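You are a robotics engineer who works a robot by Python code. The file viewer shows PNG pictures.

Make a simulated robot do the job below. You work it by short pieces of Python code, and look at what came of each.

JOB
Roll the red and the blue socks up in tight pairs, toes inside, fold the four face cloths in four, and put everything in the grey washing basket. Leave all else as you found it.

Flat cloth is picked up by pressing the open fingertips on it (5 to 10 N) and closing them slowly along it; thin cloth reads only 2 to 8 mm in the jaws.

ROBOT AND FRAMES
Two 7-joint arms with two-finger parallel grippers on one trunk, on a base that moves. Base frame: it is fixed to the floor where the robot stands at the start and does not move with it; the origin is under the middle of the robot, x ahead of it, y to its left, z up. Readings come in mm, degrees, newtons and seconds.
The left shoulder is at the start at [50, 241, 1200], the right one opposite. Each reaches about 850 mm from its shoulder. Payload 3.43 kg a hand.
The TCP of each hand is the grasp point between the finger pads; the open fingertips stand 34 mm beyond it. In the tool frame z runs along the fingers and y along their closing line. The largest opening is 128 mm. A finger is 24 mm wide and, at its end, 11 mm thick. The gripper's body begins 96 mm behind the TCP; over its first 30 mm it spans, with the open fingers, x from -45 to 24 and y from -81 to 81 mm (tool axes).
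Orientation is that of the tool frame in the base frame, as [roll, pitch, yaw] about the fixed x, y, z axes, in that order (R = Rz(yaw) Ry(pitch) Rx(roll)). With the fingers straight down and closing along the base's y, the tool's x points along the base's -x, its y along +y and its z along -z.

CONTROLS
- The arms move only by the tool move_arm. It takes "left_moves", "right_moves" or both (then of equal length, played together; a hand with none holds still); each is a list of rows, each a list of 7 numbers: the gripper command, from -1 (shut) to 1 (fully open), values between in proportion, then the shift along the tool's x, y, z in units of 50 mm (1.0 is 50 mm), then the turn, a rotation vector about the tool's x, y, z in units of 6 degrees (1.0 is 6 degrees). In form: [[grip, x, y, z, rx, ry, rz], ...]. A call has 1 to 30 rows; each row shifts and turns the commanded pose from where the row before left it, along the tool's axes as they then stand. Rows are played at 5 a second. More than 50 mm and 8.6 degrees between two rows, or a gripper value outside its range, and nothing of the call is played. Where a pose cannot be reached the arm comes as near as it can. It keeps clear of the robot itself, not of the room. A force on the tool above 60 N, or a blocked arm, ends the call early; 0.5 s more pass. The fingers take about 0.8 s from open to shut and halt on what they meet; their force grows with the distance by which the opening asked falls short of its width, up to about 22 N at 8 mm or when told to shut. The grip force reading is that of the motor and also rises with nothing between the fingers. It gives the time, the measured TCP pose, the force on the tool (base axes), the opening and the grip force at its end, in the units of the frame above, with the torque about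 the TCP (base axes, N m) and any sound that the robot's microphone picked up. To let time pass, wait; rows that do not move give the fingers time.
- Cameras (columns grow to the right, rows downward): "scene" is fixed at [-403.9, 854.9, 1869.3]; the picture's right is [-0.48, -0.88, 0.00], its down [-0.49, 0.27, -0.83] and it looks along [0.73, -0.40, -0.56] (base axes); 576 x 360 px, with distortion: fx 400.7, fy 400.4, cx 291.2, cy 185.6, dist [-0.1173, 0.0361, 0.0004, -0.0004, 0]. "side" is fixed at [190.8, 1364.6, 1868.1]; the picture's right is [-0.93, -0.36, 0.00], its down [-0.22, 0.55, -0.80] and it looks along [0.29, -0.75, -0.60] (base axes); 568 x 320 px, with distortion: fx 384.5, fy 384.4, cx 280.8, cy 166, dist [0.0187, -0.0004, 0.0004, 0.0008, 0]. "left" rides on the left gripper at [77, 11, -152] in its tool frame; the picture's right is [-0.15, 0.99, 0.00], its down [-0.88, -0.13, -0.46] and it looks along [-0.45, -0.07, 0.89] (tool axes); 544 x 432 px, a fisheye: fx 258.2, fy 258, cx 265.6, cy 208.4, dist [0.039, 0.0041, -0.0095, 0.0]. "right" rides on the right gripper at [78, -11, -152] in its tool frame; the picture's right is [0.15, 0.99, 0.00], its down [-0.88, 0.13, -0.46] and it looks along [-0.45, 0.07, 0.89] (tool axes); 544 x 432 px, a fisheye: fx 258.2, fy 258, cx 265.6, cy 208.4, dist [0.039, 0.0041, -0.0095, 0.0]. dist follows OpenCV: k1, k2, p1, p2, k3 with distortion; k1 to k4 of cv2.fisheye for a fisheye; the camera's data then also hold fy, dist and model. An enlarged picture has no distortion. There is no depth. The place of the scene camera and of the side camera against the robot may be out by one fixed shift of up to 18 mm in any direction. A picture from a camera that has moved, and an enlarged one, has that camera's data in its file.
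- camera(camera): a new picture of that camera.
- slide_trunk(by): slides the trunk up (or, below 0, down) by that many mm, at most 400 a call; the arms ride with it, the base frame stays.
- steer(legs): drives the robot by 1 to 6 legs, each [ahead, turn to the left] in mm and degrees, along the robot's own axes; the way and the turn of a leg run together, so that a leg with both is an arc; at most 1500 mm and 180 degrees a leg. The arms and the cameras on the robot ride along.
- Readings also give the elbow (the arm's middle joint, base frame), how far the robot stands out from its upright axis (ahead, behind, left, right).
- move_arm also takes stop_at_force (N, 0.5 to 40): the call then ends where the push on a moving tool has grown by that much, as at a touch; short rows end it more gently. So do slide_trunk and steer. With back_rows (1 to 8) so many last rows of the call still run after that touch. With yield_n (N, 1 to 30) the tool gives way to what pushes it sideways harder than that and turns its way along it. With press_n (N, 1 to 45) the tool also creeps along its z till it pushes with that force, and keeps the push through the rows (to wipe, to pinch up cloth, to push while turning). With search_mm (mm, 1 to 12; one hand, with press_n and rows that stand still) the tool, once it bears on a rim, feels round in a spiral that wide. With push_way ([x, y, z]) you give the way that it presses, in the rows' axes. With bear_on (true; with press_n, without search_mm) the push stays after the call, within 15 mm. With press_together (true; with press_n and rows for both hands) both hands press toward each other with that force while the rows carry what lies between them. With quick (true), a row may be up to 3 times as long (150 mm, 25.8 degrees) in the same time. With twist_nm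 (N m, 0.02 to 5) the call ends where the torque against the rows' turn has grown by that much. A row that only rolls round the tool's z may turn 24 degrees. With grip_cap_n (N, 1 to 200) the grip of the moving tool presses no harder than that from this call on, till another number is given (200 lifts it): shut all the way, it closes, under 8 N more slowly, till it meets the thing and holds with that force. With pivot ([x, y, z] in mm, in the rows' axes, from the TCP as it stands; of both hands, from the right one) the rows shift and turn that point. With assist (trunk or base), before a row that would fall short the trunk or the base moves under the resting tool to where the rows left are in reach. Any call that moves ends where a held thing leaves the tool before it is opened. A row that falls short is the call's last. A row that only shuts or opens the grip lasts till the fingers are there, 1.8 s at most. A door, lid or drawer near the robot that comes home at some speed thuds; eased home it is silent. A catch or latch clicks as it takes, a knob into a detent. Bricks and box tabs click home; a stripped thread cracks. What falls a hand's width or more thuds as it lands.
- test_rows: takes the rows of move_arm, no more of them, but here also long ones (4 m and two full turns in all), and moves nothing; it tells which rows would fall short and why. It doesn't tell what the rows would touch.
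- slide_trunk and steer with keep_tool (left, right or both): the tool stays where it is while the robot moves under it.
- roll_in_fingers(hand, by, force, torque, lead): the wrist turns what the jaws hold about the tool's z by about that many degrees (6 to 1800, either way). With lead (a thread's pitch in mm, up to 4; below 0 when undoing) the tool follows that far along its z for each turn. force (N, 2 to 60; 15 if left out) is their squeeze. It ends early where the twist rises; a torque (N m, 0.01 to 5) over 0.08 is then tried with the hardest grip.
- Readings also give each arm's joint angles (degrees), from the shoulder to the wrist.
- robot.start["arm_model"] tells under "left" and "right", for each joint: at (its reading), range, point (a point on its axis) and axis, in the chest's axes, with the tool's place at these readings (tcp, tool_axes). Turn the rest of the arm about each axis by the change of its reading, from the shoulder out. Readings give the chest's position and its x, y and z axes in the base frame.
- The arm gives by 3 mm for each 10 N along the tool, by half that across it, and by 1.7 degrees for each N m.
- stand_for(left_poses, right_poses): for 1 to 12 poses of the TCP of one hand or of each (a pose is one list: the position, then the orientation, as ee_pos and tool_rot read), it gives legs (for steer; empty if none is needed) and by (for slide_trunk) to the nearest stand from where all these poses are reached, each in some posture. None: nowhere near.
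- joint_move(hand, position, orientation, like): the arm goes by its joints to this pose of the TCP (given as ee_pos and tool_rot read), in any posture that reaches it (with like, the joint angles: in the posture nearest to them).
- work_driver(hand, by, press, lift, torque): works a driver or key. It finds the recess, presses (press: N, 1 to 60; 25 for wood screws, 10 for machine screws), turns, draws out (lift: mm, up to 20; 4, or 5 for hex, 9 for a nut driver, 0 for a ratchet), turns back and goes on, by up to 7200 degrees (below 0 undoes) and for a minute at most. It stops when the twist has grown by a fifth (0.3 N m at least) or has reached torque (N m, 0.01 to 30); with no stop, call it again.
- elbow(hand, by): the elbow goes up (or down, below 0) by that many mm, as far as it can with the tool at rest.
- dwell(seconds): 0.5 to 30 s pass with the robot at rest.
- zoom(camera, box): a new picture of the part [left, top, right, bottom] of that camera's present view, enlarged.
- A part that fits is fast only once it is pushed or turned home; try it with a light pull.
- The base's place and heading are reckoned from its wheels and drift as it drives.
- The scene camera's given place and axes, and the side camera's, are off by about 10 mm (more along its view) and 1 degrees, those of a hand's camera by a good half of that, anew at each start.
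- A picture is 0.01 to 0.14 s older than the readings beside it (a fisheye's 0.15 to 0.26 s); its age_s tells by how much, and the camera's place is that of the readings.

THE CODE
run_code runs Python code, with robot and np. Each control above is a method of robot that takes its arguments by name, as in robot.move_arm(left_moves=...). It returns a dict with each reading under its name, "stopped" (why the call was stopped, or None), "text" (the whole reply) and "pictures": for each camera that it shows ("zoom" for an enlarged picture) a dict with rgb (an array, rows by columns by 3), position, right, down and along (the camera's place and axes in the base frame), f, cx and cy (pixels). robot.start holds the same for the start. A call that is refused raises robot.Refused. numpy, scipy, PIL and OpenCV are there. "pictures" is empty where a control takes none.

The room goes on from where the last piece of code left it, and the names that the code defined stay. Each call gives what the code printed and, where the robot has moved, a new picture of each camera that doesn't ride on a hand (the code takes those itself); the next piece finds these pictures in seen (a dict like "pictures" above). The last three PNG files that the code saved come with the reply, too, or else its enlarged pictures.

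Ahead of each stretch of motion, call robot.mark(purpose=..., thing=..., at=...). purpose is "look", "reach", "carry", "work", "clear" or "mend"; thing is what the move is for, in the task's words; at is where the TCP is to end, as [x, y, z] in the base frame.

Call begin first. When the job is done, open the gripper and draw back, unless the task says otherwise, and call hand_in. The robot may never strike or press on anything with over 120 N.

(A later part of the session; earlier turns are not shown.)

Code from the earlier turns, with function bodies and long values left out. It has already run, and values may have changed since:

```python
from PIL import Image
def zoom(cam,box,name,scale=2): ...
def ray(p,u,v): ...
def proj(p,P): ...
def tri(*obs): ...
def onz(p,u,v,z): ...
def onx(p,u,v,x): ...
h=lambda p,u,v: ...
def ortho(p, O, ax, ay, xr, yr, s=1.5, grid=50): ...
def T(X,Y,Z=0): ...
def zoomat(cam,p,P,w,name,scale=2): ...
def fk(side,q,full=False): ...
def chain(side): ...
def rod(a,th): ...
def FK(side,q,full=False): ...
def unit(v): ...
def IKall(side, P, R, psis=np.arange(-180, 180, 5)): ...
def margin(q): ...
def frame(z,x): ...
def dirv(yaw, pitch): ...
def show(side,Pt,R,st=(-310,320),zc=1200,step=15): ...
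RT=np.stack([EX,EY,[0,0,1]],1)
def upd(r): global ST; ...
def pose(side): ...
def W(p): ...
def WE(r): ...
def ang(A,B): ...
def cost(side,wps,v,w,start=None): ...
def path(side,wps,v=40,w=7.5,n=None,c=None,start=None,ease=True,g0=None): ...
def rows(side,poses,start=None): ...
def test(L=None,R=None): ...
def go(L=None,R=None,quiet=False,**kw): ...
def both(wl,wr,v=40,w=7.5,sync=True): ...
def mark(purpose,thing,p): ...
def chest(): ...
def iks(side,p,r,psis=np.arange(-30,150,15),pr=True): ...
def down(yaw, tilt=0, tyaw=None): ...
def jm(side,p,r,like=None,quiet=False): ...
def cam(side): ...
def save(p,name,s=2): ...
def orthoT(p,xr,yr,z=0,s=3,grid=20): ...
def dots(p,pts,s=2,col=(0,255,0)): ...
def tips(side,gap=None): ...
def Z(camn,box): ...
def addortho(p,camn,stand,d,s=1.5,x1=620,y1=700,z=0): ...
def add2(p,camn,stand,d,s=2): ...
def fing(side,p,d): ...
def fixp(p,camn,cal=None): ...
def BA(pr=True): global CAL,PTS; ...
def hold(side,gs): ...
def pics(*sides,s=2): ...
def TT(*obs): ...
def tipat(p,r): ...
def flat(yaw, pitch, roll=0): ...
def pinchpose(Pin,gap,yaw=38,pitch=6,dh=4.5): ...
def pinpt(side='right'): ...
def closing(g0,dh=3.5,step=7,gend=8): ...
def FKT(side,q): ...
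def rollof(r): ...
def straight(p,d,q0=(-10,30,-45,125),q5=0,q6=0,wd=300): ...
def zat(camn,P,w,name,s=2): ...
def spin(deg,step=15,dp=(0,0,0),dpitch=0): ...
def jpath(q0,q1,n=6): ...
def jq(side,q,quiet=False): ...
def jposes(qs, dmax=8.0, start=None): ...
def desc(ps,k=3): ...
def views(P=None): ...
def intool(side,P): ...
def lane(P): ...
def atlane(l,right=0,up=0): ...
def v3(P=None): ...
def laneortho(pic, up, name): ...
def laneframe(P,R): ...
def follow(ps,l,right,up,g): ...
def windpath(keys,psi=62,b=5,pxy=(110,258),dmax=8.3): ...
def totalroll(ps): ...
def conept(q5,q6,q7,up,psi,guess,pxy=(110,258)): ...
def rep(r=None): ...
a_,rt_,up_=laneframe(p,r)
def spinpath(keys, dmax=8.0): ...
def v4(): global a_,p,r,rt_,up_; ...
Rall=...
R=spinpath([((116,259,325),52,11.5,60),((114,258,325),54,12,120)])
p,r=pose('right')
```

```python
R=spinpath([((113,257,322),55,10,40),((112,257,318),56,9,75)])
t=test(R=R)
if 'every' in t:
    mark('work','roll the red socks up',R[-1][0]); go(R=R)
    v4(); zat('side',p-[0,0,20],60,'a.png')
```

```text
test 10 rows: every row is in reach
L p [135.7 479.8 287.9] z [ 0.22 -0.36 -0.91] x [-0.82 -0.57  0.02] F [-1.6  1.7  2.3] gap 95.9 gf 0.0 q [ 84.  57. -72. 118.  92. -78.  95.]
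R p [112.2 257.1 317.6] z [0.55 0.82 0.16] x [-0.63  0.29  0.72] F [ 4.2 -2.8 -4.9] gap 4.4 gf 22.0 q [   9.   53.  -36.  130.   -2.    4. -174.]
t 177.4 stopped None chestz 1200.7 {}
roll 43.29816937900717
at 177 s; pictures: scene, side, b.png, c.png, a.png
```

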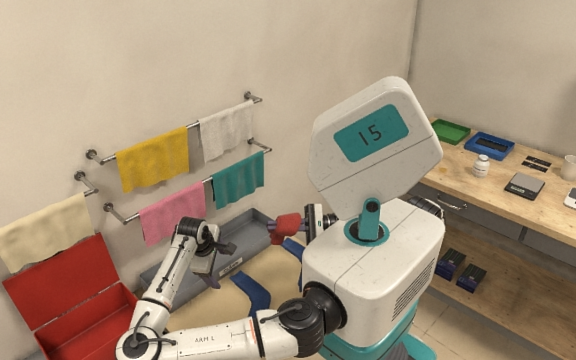

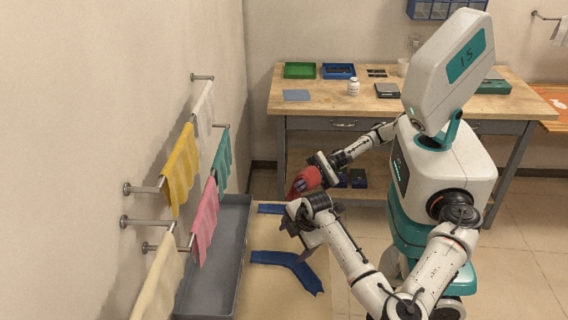

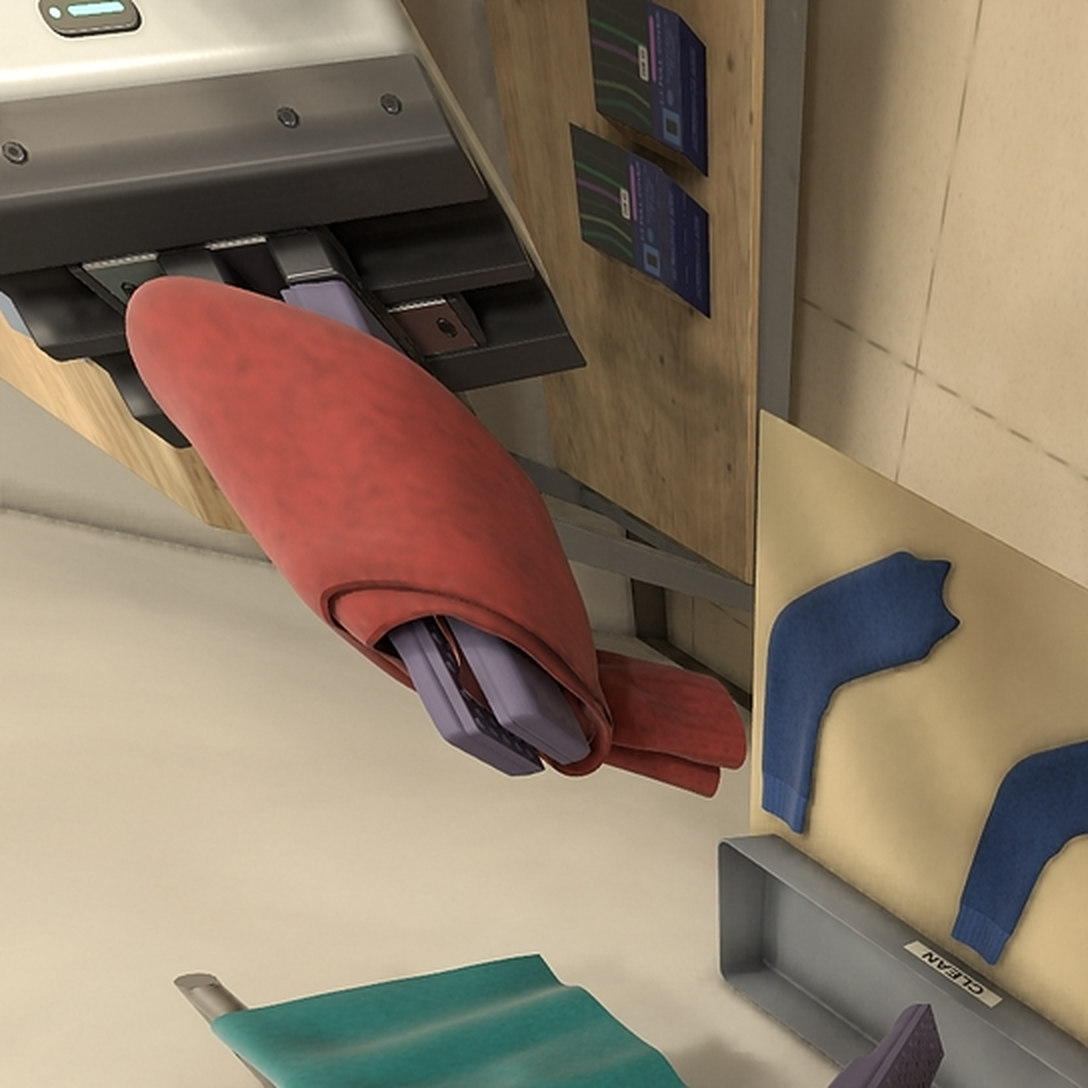

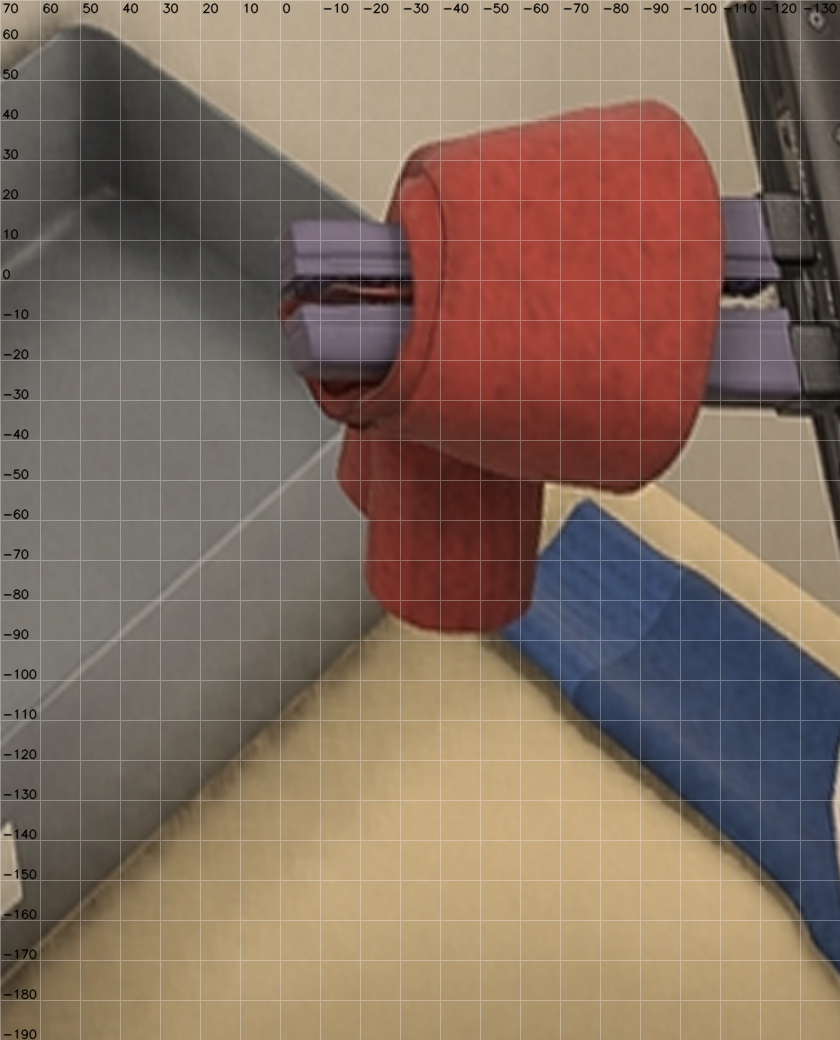

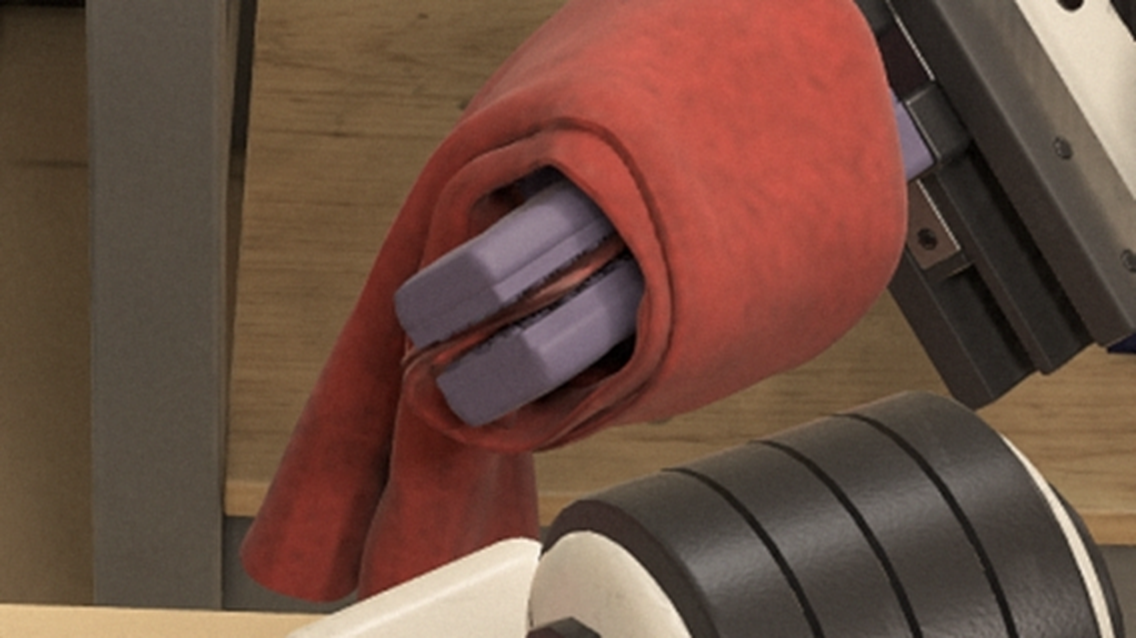

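```python
for zz in (300,285):
    R=spinpath([((112,257,(317+zz)/2),56,3,25),((112,257,zz),55,-1,55)])
    t=test(R=R)
    if 'every' in t: break
if 'every' in t:
    mark('work','roll the red socks up',R[-1][0]); go(R=R)
    v4(); zat('side',p-[0,0,20],60,'a.png')
```

```text
test 7 rows: every row is in reach
L p [135.8 479.8 287.8] z [ 0.22 -0.36 -0.91] x [-0.82 -0.57  0.02] F [-1.2  0.9  2. ] gap 95.9 gf 0.1 q [ 84.  57. -72. 118.  92. -78.  95.]
R p [112.  256.5 300.1] z [ 0.57  0.82 -0.02] x [-0.81  0.56 -0.14] F [ 4.1 -1.9 -3.6] gap 4.1 gf 22.3 q [  38.   66.  -66.  134.  -50.  -10. -169.]
t 179.2 stopped None chestz 1201.0 {}
roll 98.00145547910152
at 182 s; pictures: scene, side, b.png, c.png, a.png
```

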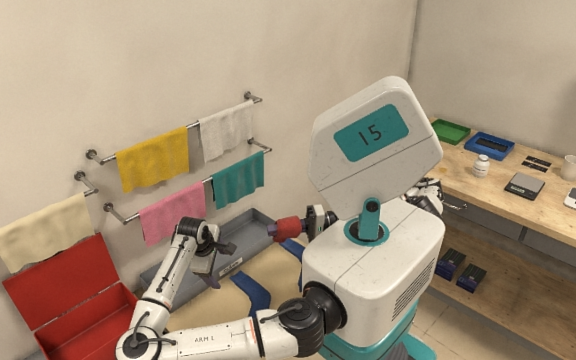

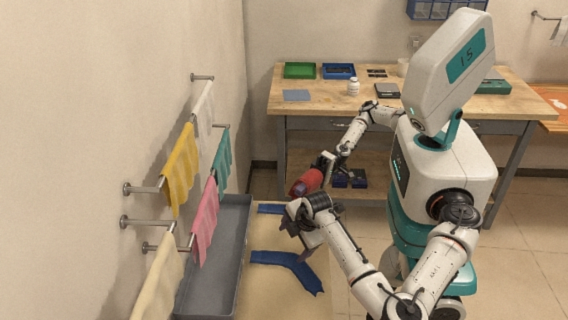

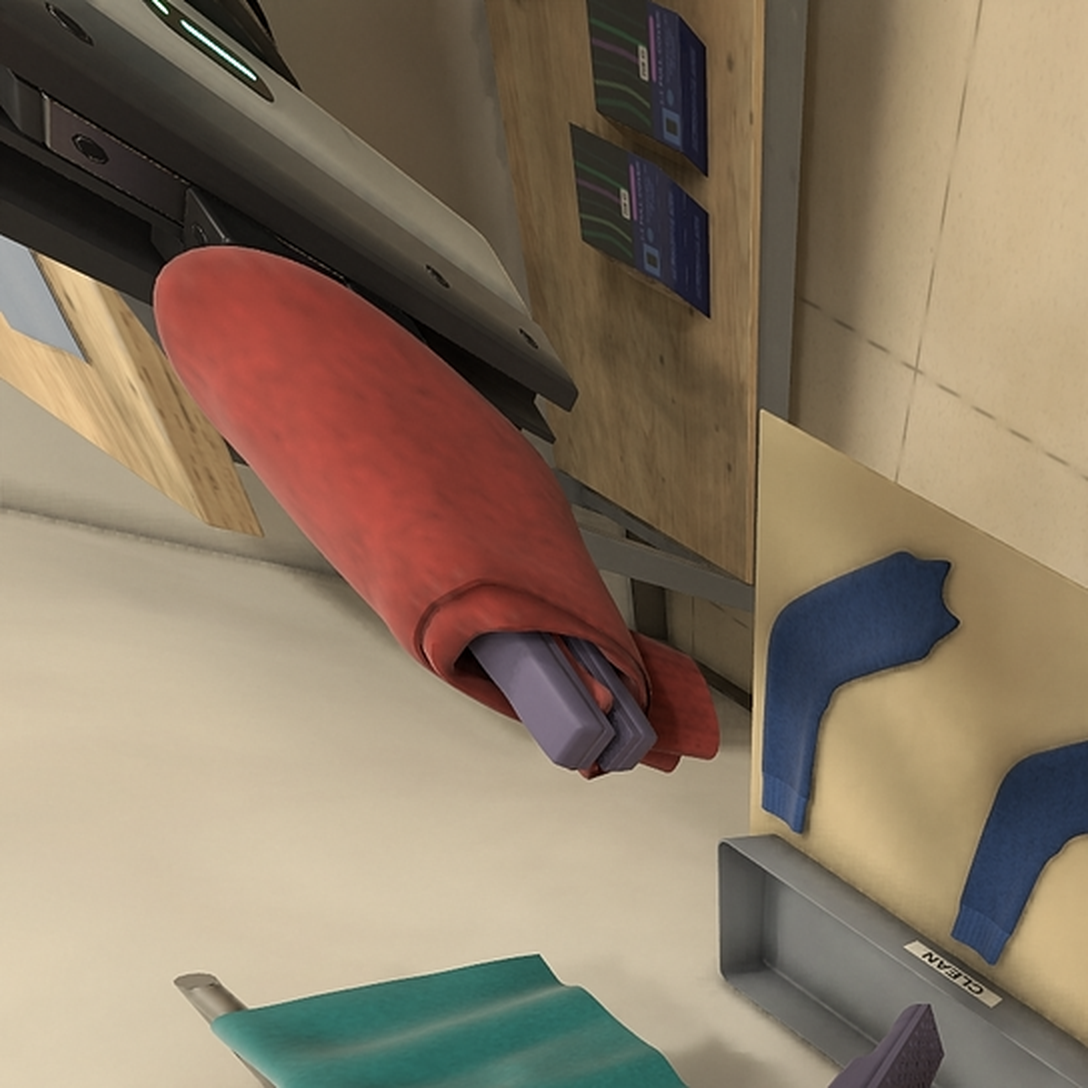

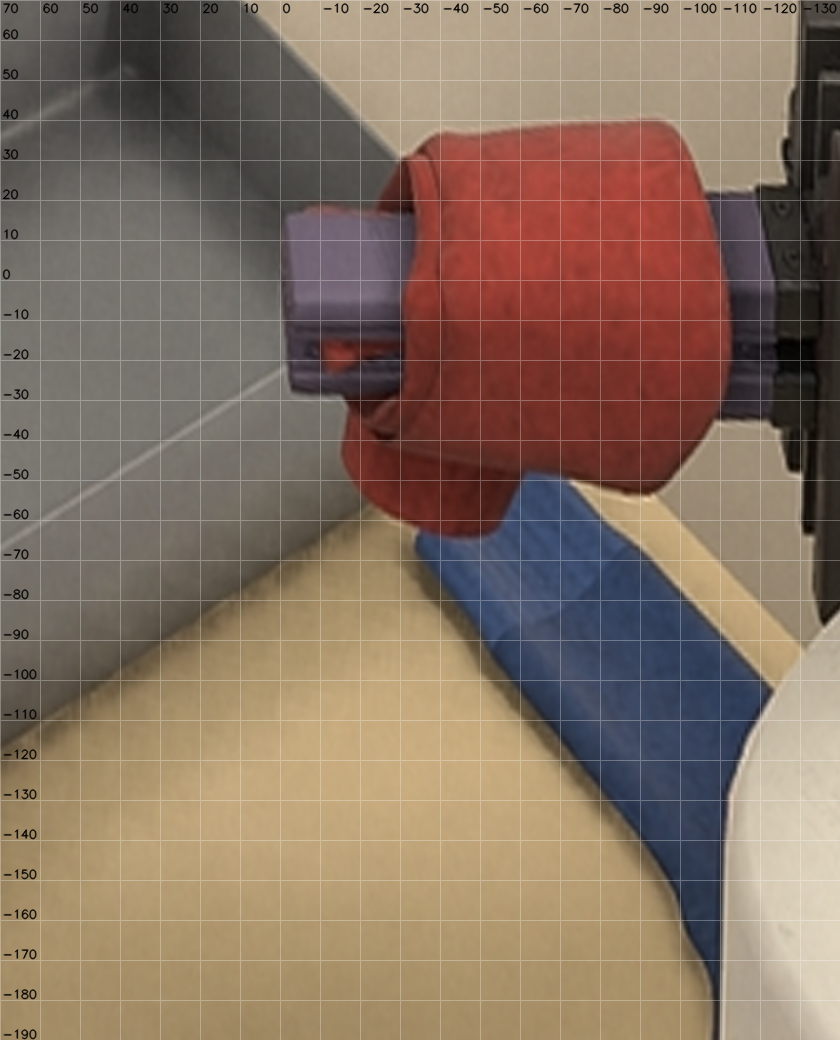

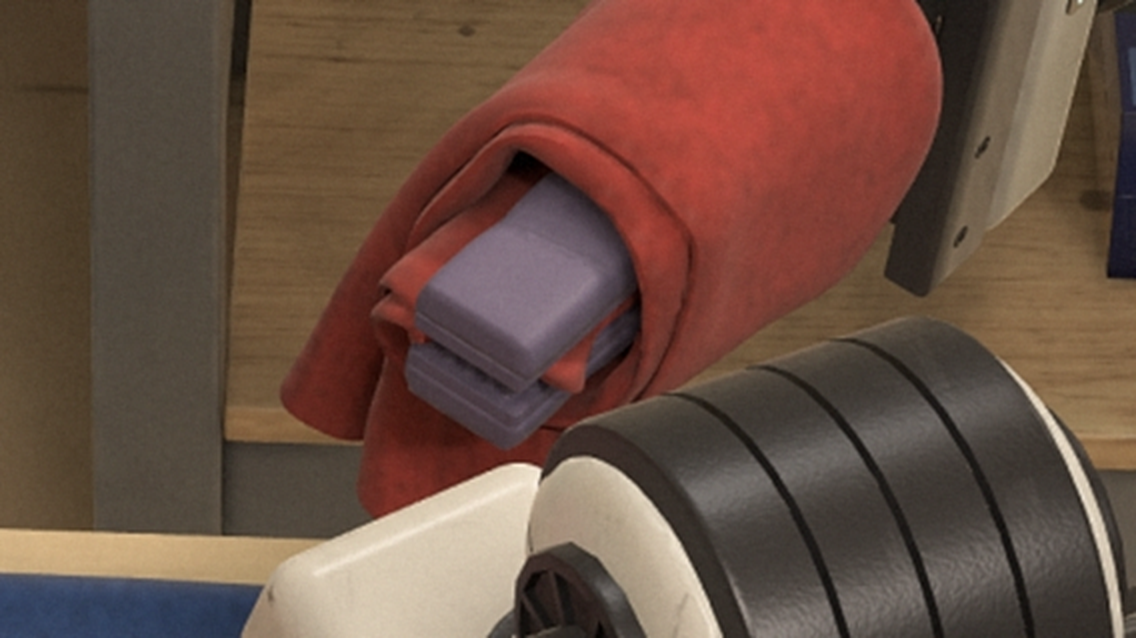

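```python
zr=fixp(Z('right',[130,90,430,390]),'right'); save(zr,'a.png')
zl=zat('left',atlane(70),170,'b.png')
Image.fromarray(ortho(zl,W(p+a_*34),RT@up_,RT@a_,(-110,70),(-140,30),s=5,grid=10)).save('c.png')
```

```text
at 185 s; pictures: a.png, b.png, c.png
```

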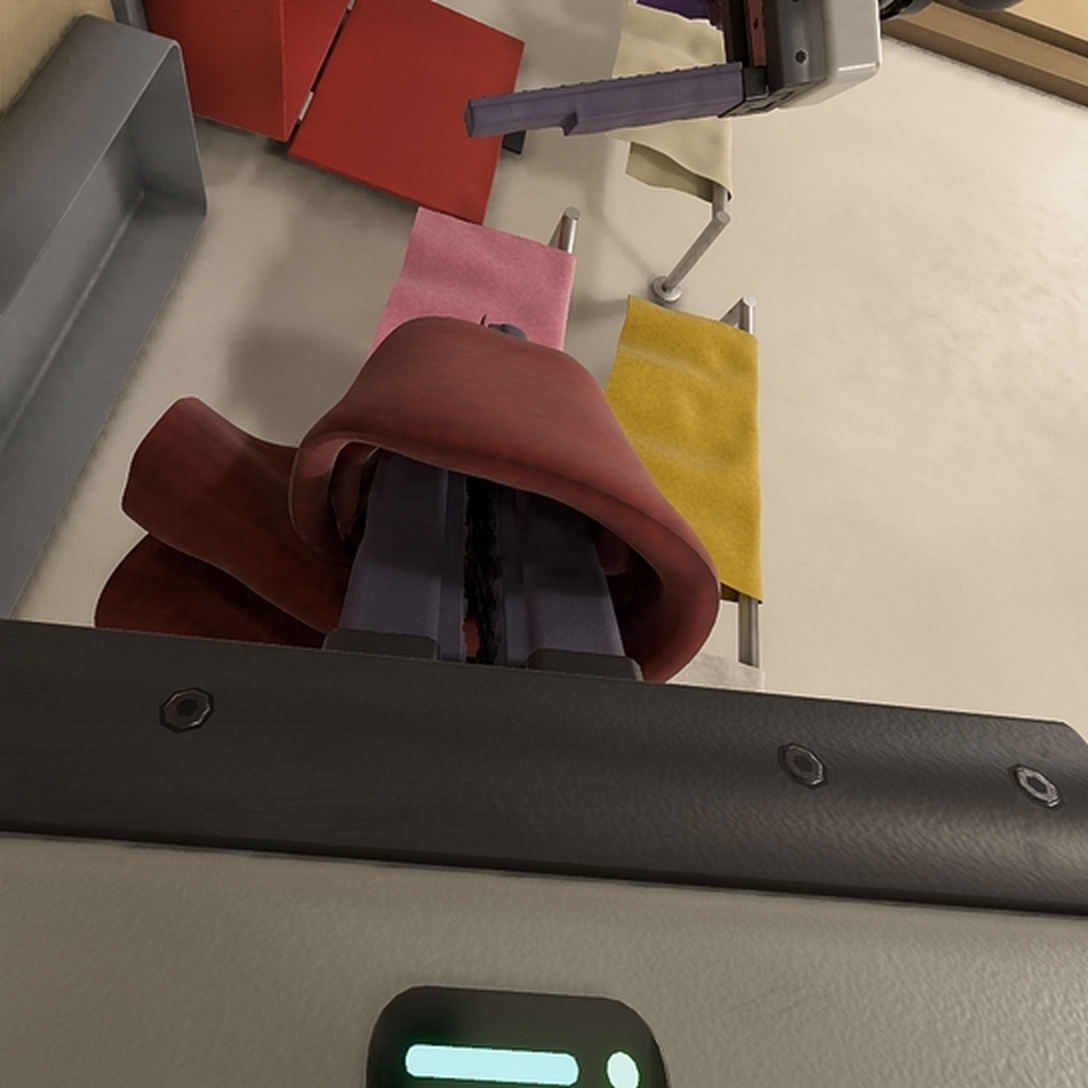

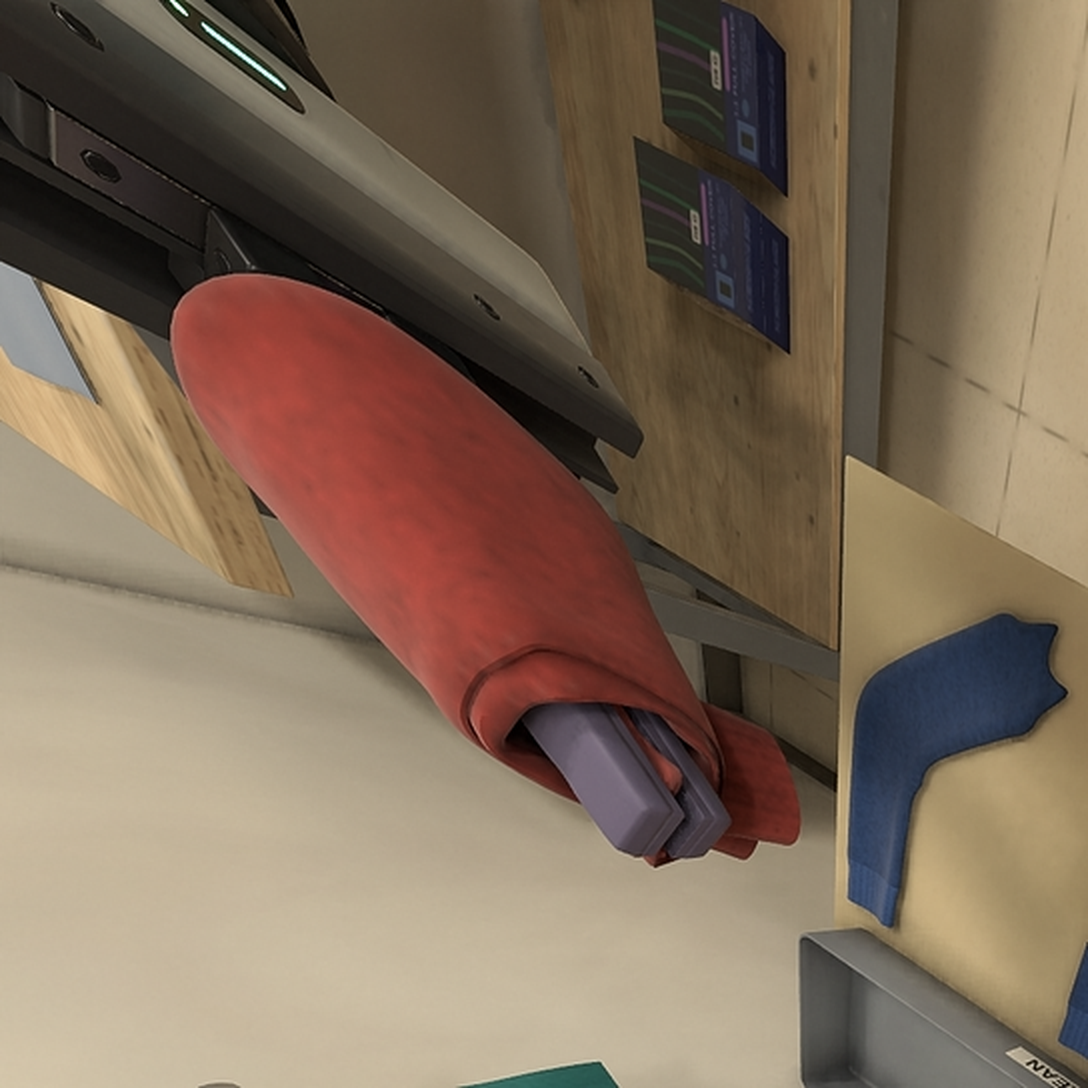

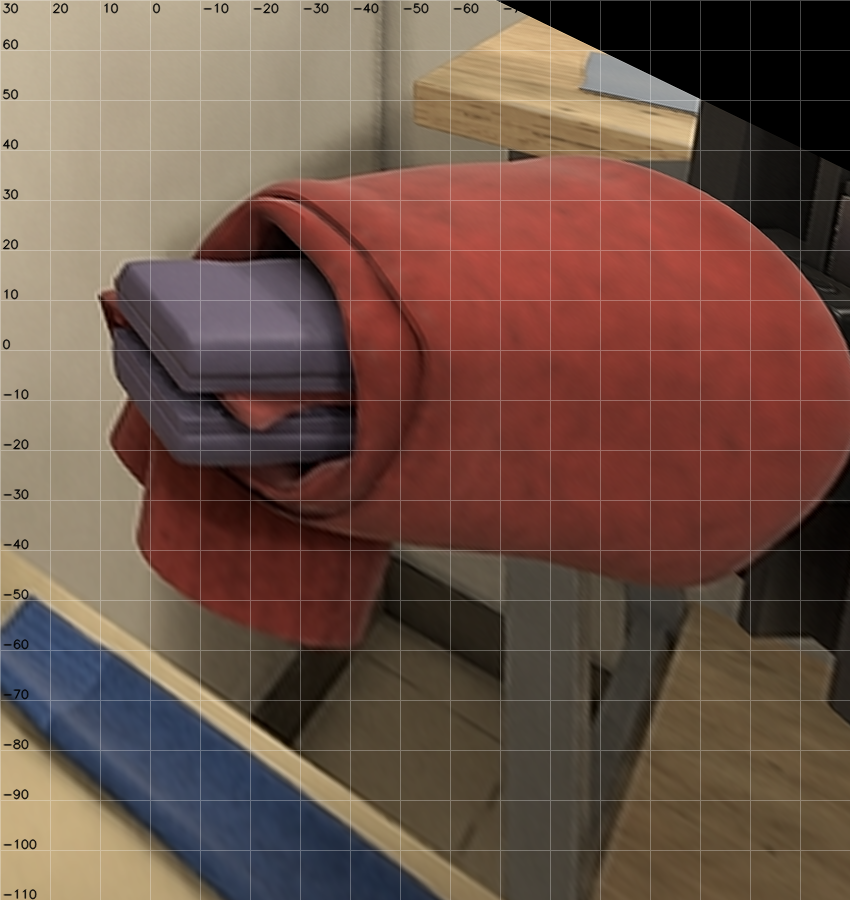

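```python
RL=frame(-up_,-a_)
L=path('left',[(atlane(-70,0,5),RL,110),(atlane(0,0,0),RL,110),(atlane(70,0,-3),RL,110)],v=35)
t=test(L=L+[(atlane(114,0,-3),RL,110)])
if 'every' in t:
    mark('reach','rolled red socks',L[-1][0]); go(L=L)
    zl=fixp(Z('left',[130,60,410,340]),'left'); save(zl,'a.png'); laneortho(zl,0,'b.png'); zat('scene',atlane(60),110,'c.png')
```

```text
test 11 rows: every row is in reach
L p [ 92.2 226.9 298.4] z [-0.01 -0.01 -1.  ] x [-0.57 -0.82  0.02] F [1.7 1.3 0. ] gap 110.2 gf 0.1 q [ 96.  -3. -81.  80.  96. -99. 140.]
R p [112.  256.5 300.3] z [ 0.57  0.82 -0.02] x [-0.81  0.56 -0.15] F [ 4.2 -1.9 -4.7] gap 4.1 gf 21.2 q [  38.   66.  -67.  134.  -49.  -11. -170.]
t 187.3 stopped None chestz 1200.8 {}
at 187 s; pictures: scene, side, a.png, b.png, c.png
```

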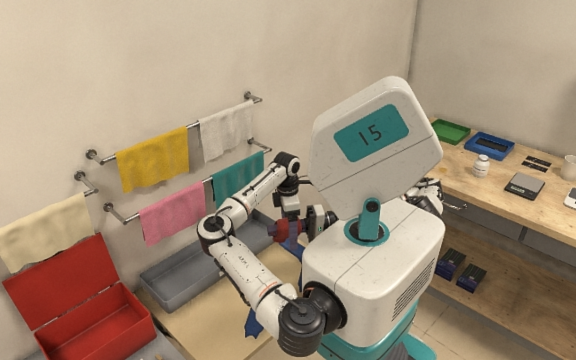

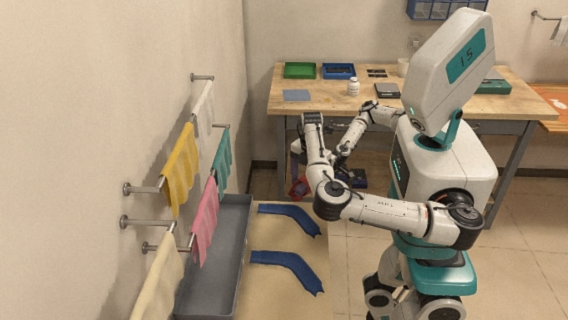

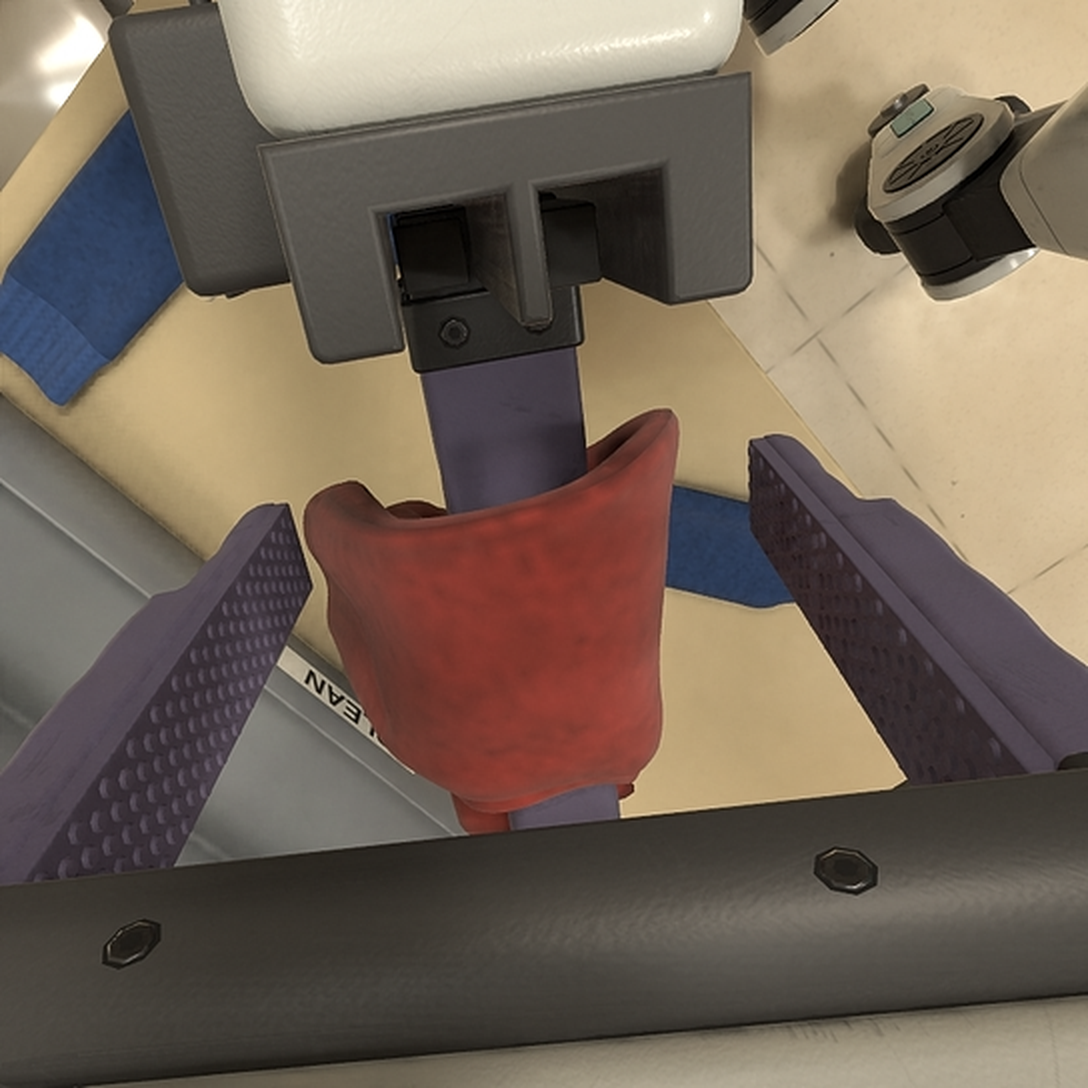

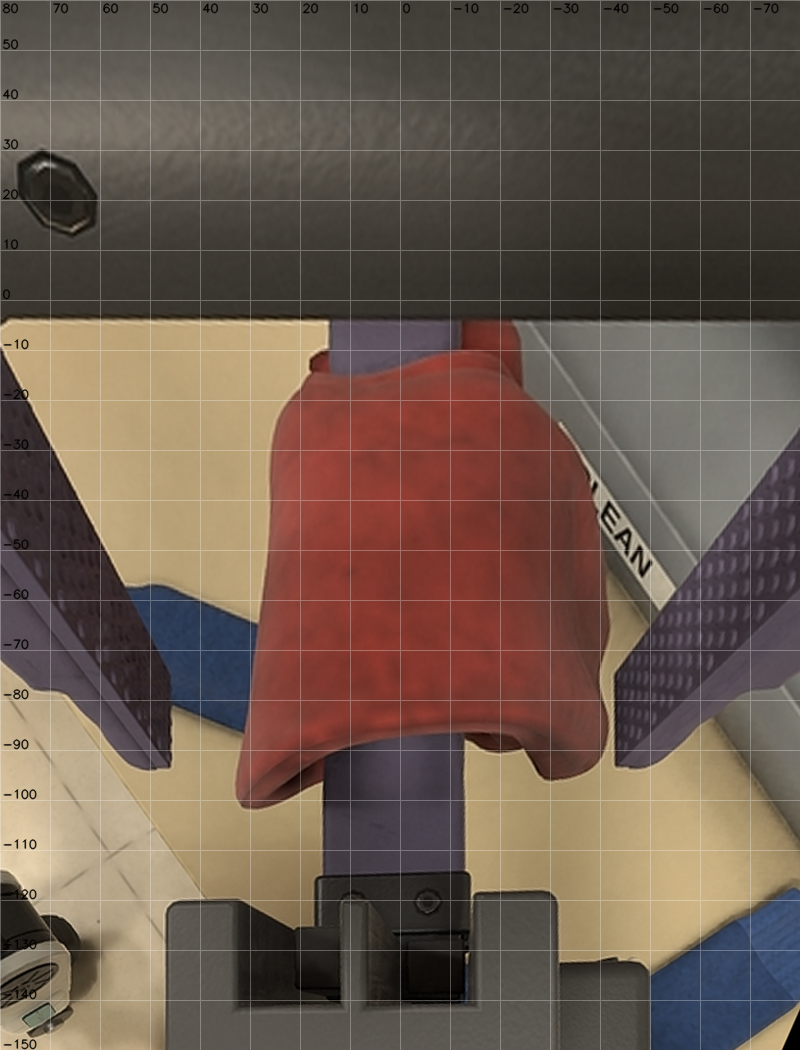

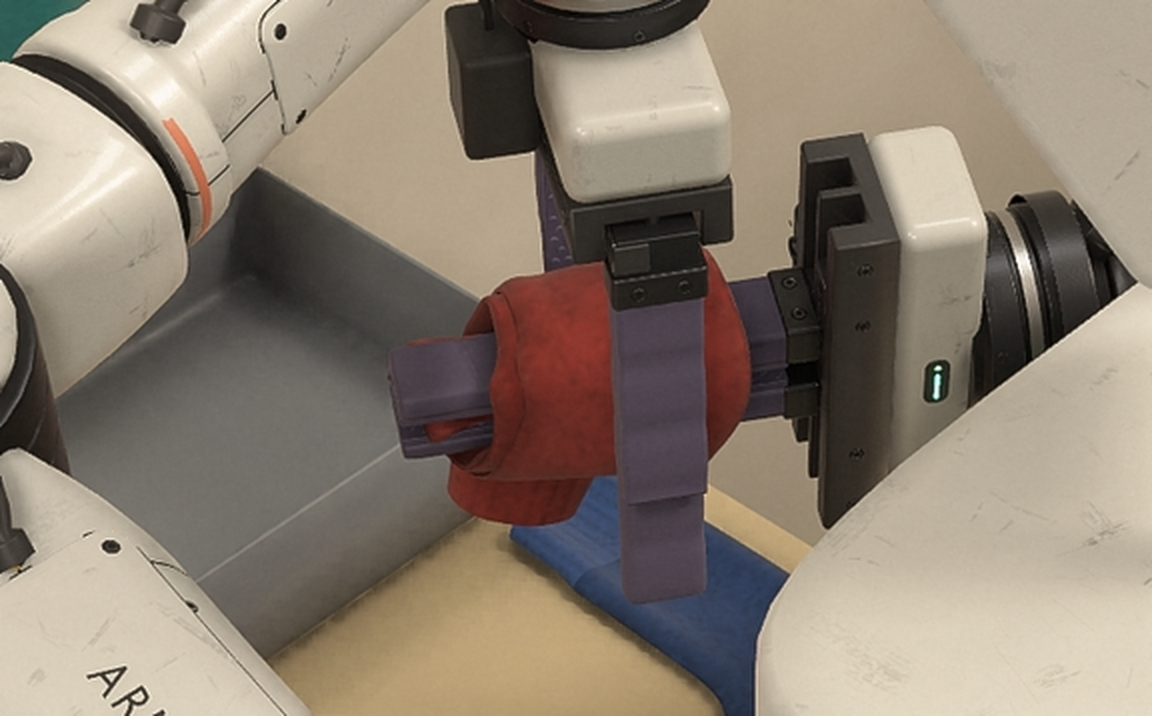

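```python
L=path('left',[(atlane(114.5,-1,-3),RL,110)],v=20)
Pb=atlane(114.5,-1,-3)
L+=[(Pb,RL,g) for g in (90,70,52,39,39,39)]
mark('reach','rolled red socks',Pb); go(L=L,quiet=True)
L=[(atlane(l,-1,-3),RL,39) for l in (110,105,100,96)]
mark('work','push the red roll along the fingers',L[-1][0]); go(L=L,stop_at_force=10)
zl=fixp(Z('left',[130,60,410,340]),'left'); laneortho(zl,0,'b.png'); zat('scene',atlane(60),110,'c.png'); zat('side',atlane(40),60,'a.png');
```

```text
L p [ 75.2 205.8 298.1] z [-0.01 -0.02 -1.  ] x [-0.57 -0.82  0.02] F [-1.   0.7 -1.7] gap 39.1 gf 0.0 q [ 97.  -7. -82.  80.  97. -98. 142.]
R p [111.9 256.7 300.3] z [ 0.57  0.82 -0.02] x [-0.81  0.56 -0.15] F [ 3.9 -1.5 -5.4] gap 4.1 gf 21.6 q [  38.   66.  -67.  134.  -49.  -11. -170.]
t 191.8 stopped None chestz 1200.2 {}
at 192 s; pictures: scene, side, b.png, c.png, a.png
```

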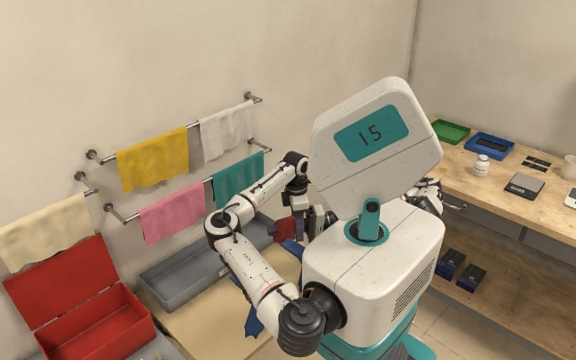

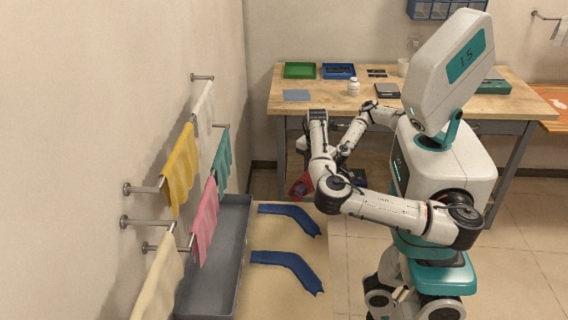

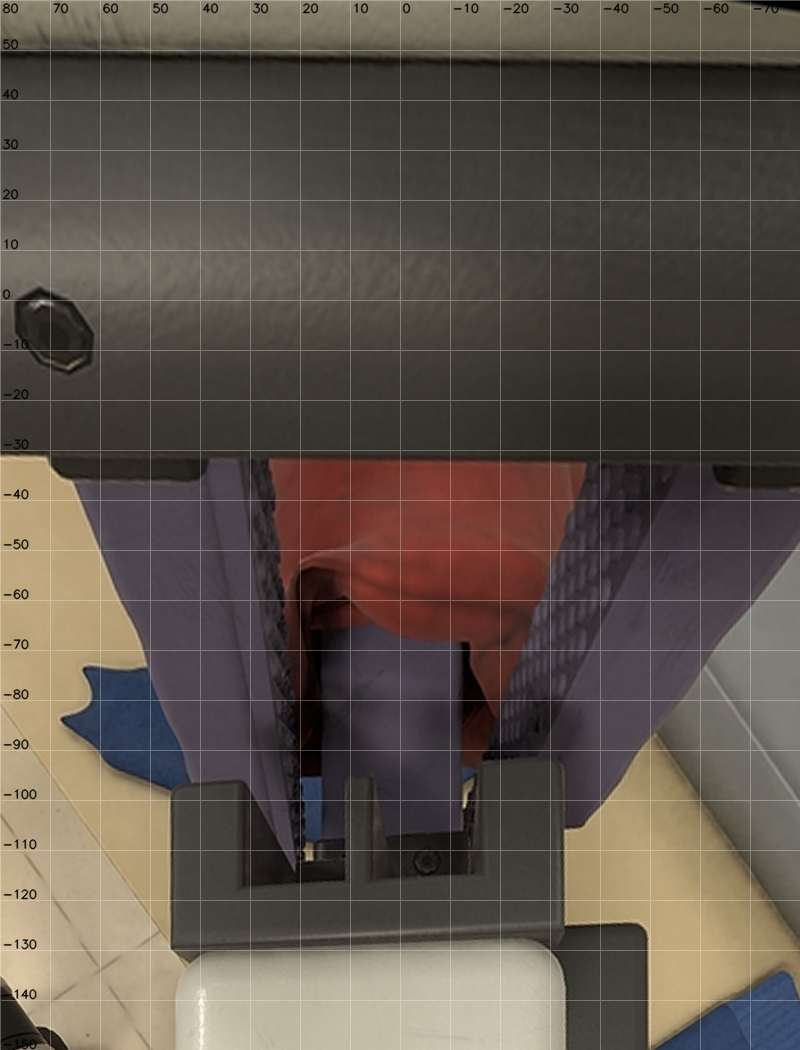

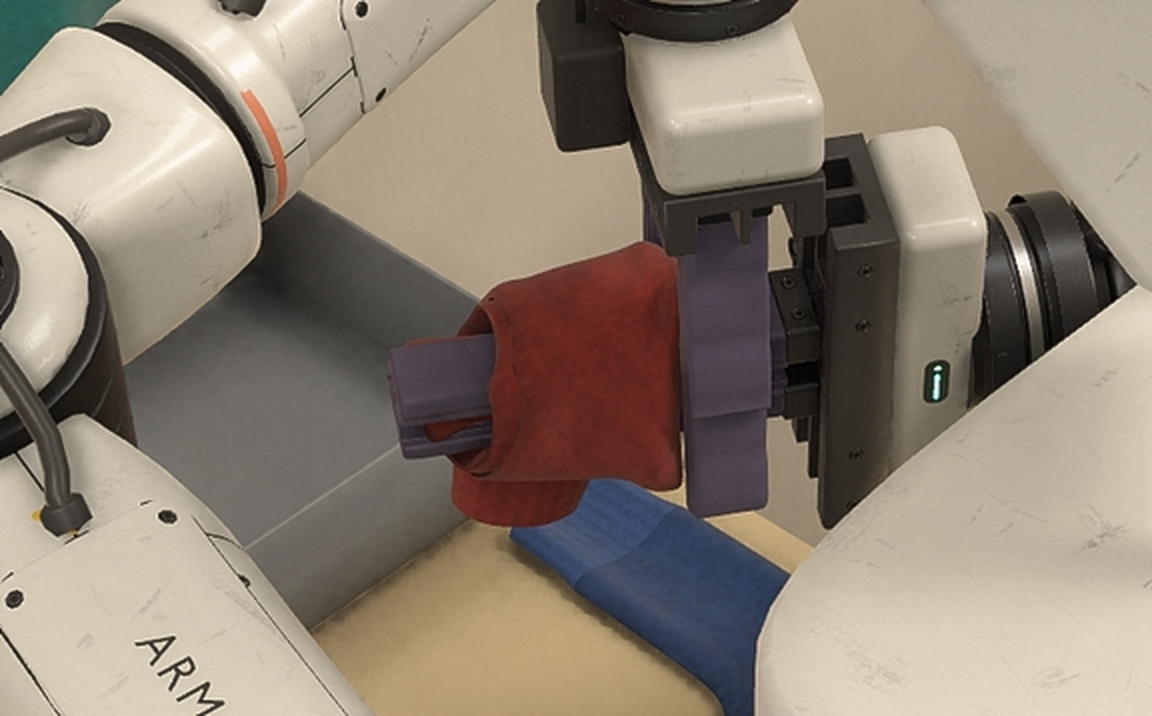

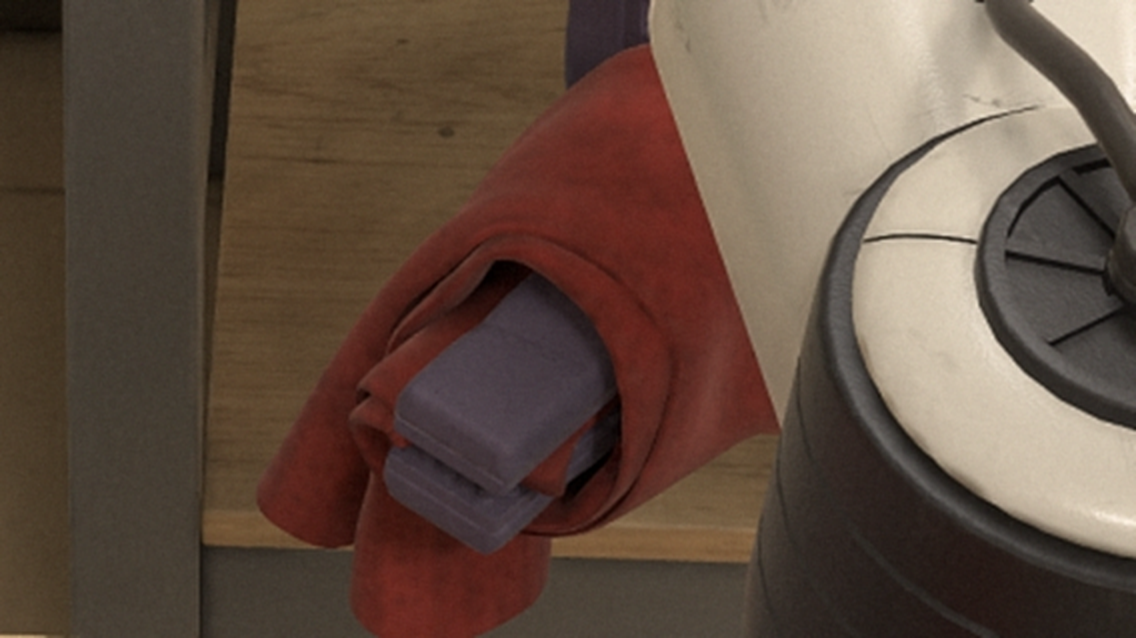

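```python
L=[(atlane(l,-1,-3),RL,39) for l in (91,86)]
mark('work','push the red roll along the fingers',L[-1][0]); go(L=L,stop_at_force=10)
zl=fixp(Z('left',[130,60,410,340]),'left'); laneortho(zl,0,'b.png'); zat('scene',atlane(60),110,'c.png'); zat('side',atlane(40),60,'a.png');
```

```text
L p [ 81.7 214.9 298.1] z [-0.01 -0.02 -1.  ] x [-0.57 -0.82  0.02] F [-1.1 -0.1  0.7] gap 39.1 gf 0.1 q [ 97.  -5. -82.  80.  96. -98. 141.]
R p [112.1 256.7 300.1] z [ 0.57  0.82 -0.02] x [-0.81  0.56 -0.15] F [ 4.3 -1.2 -5.4] gap 4.1 gf 21.7 q [  38.   66.  -67.  134.  -49.  -11. -170.]
t 192.6 stopped None chestz 1200.2 {}
at 193 s; pictures: scene, side, b.png, c.png, a.png
```

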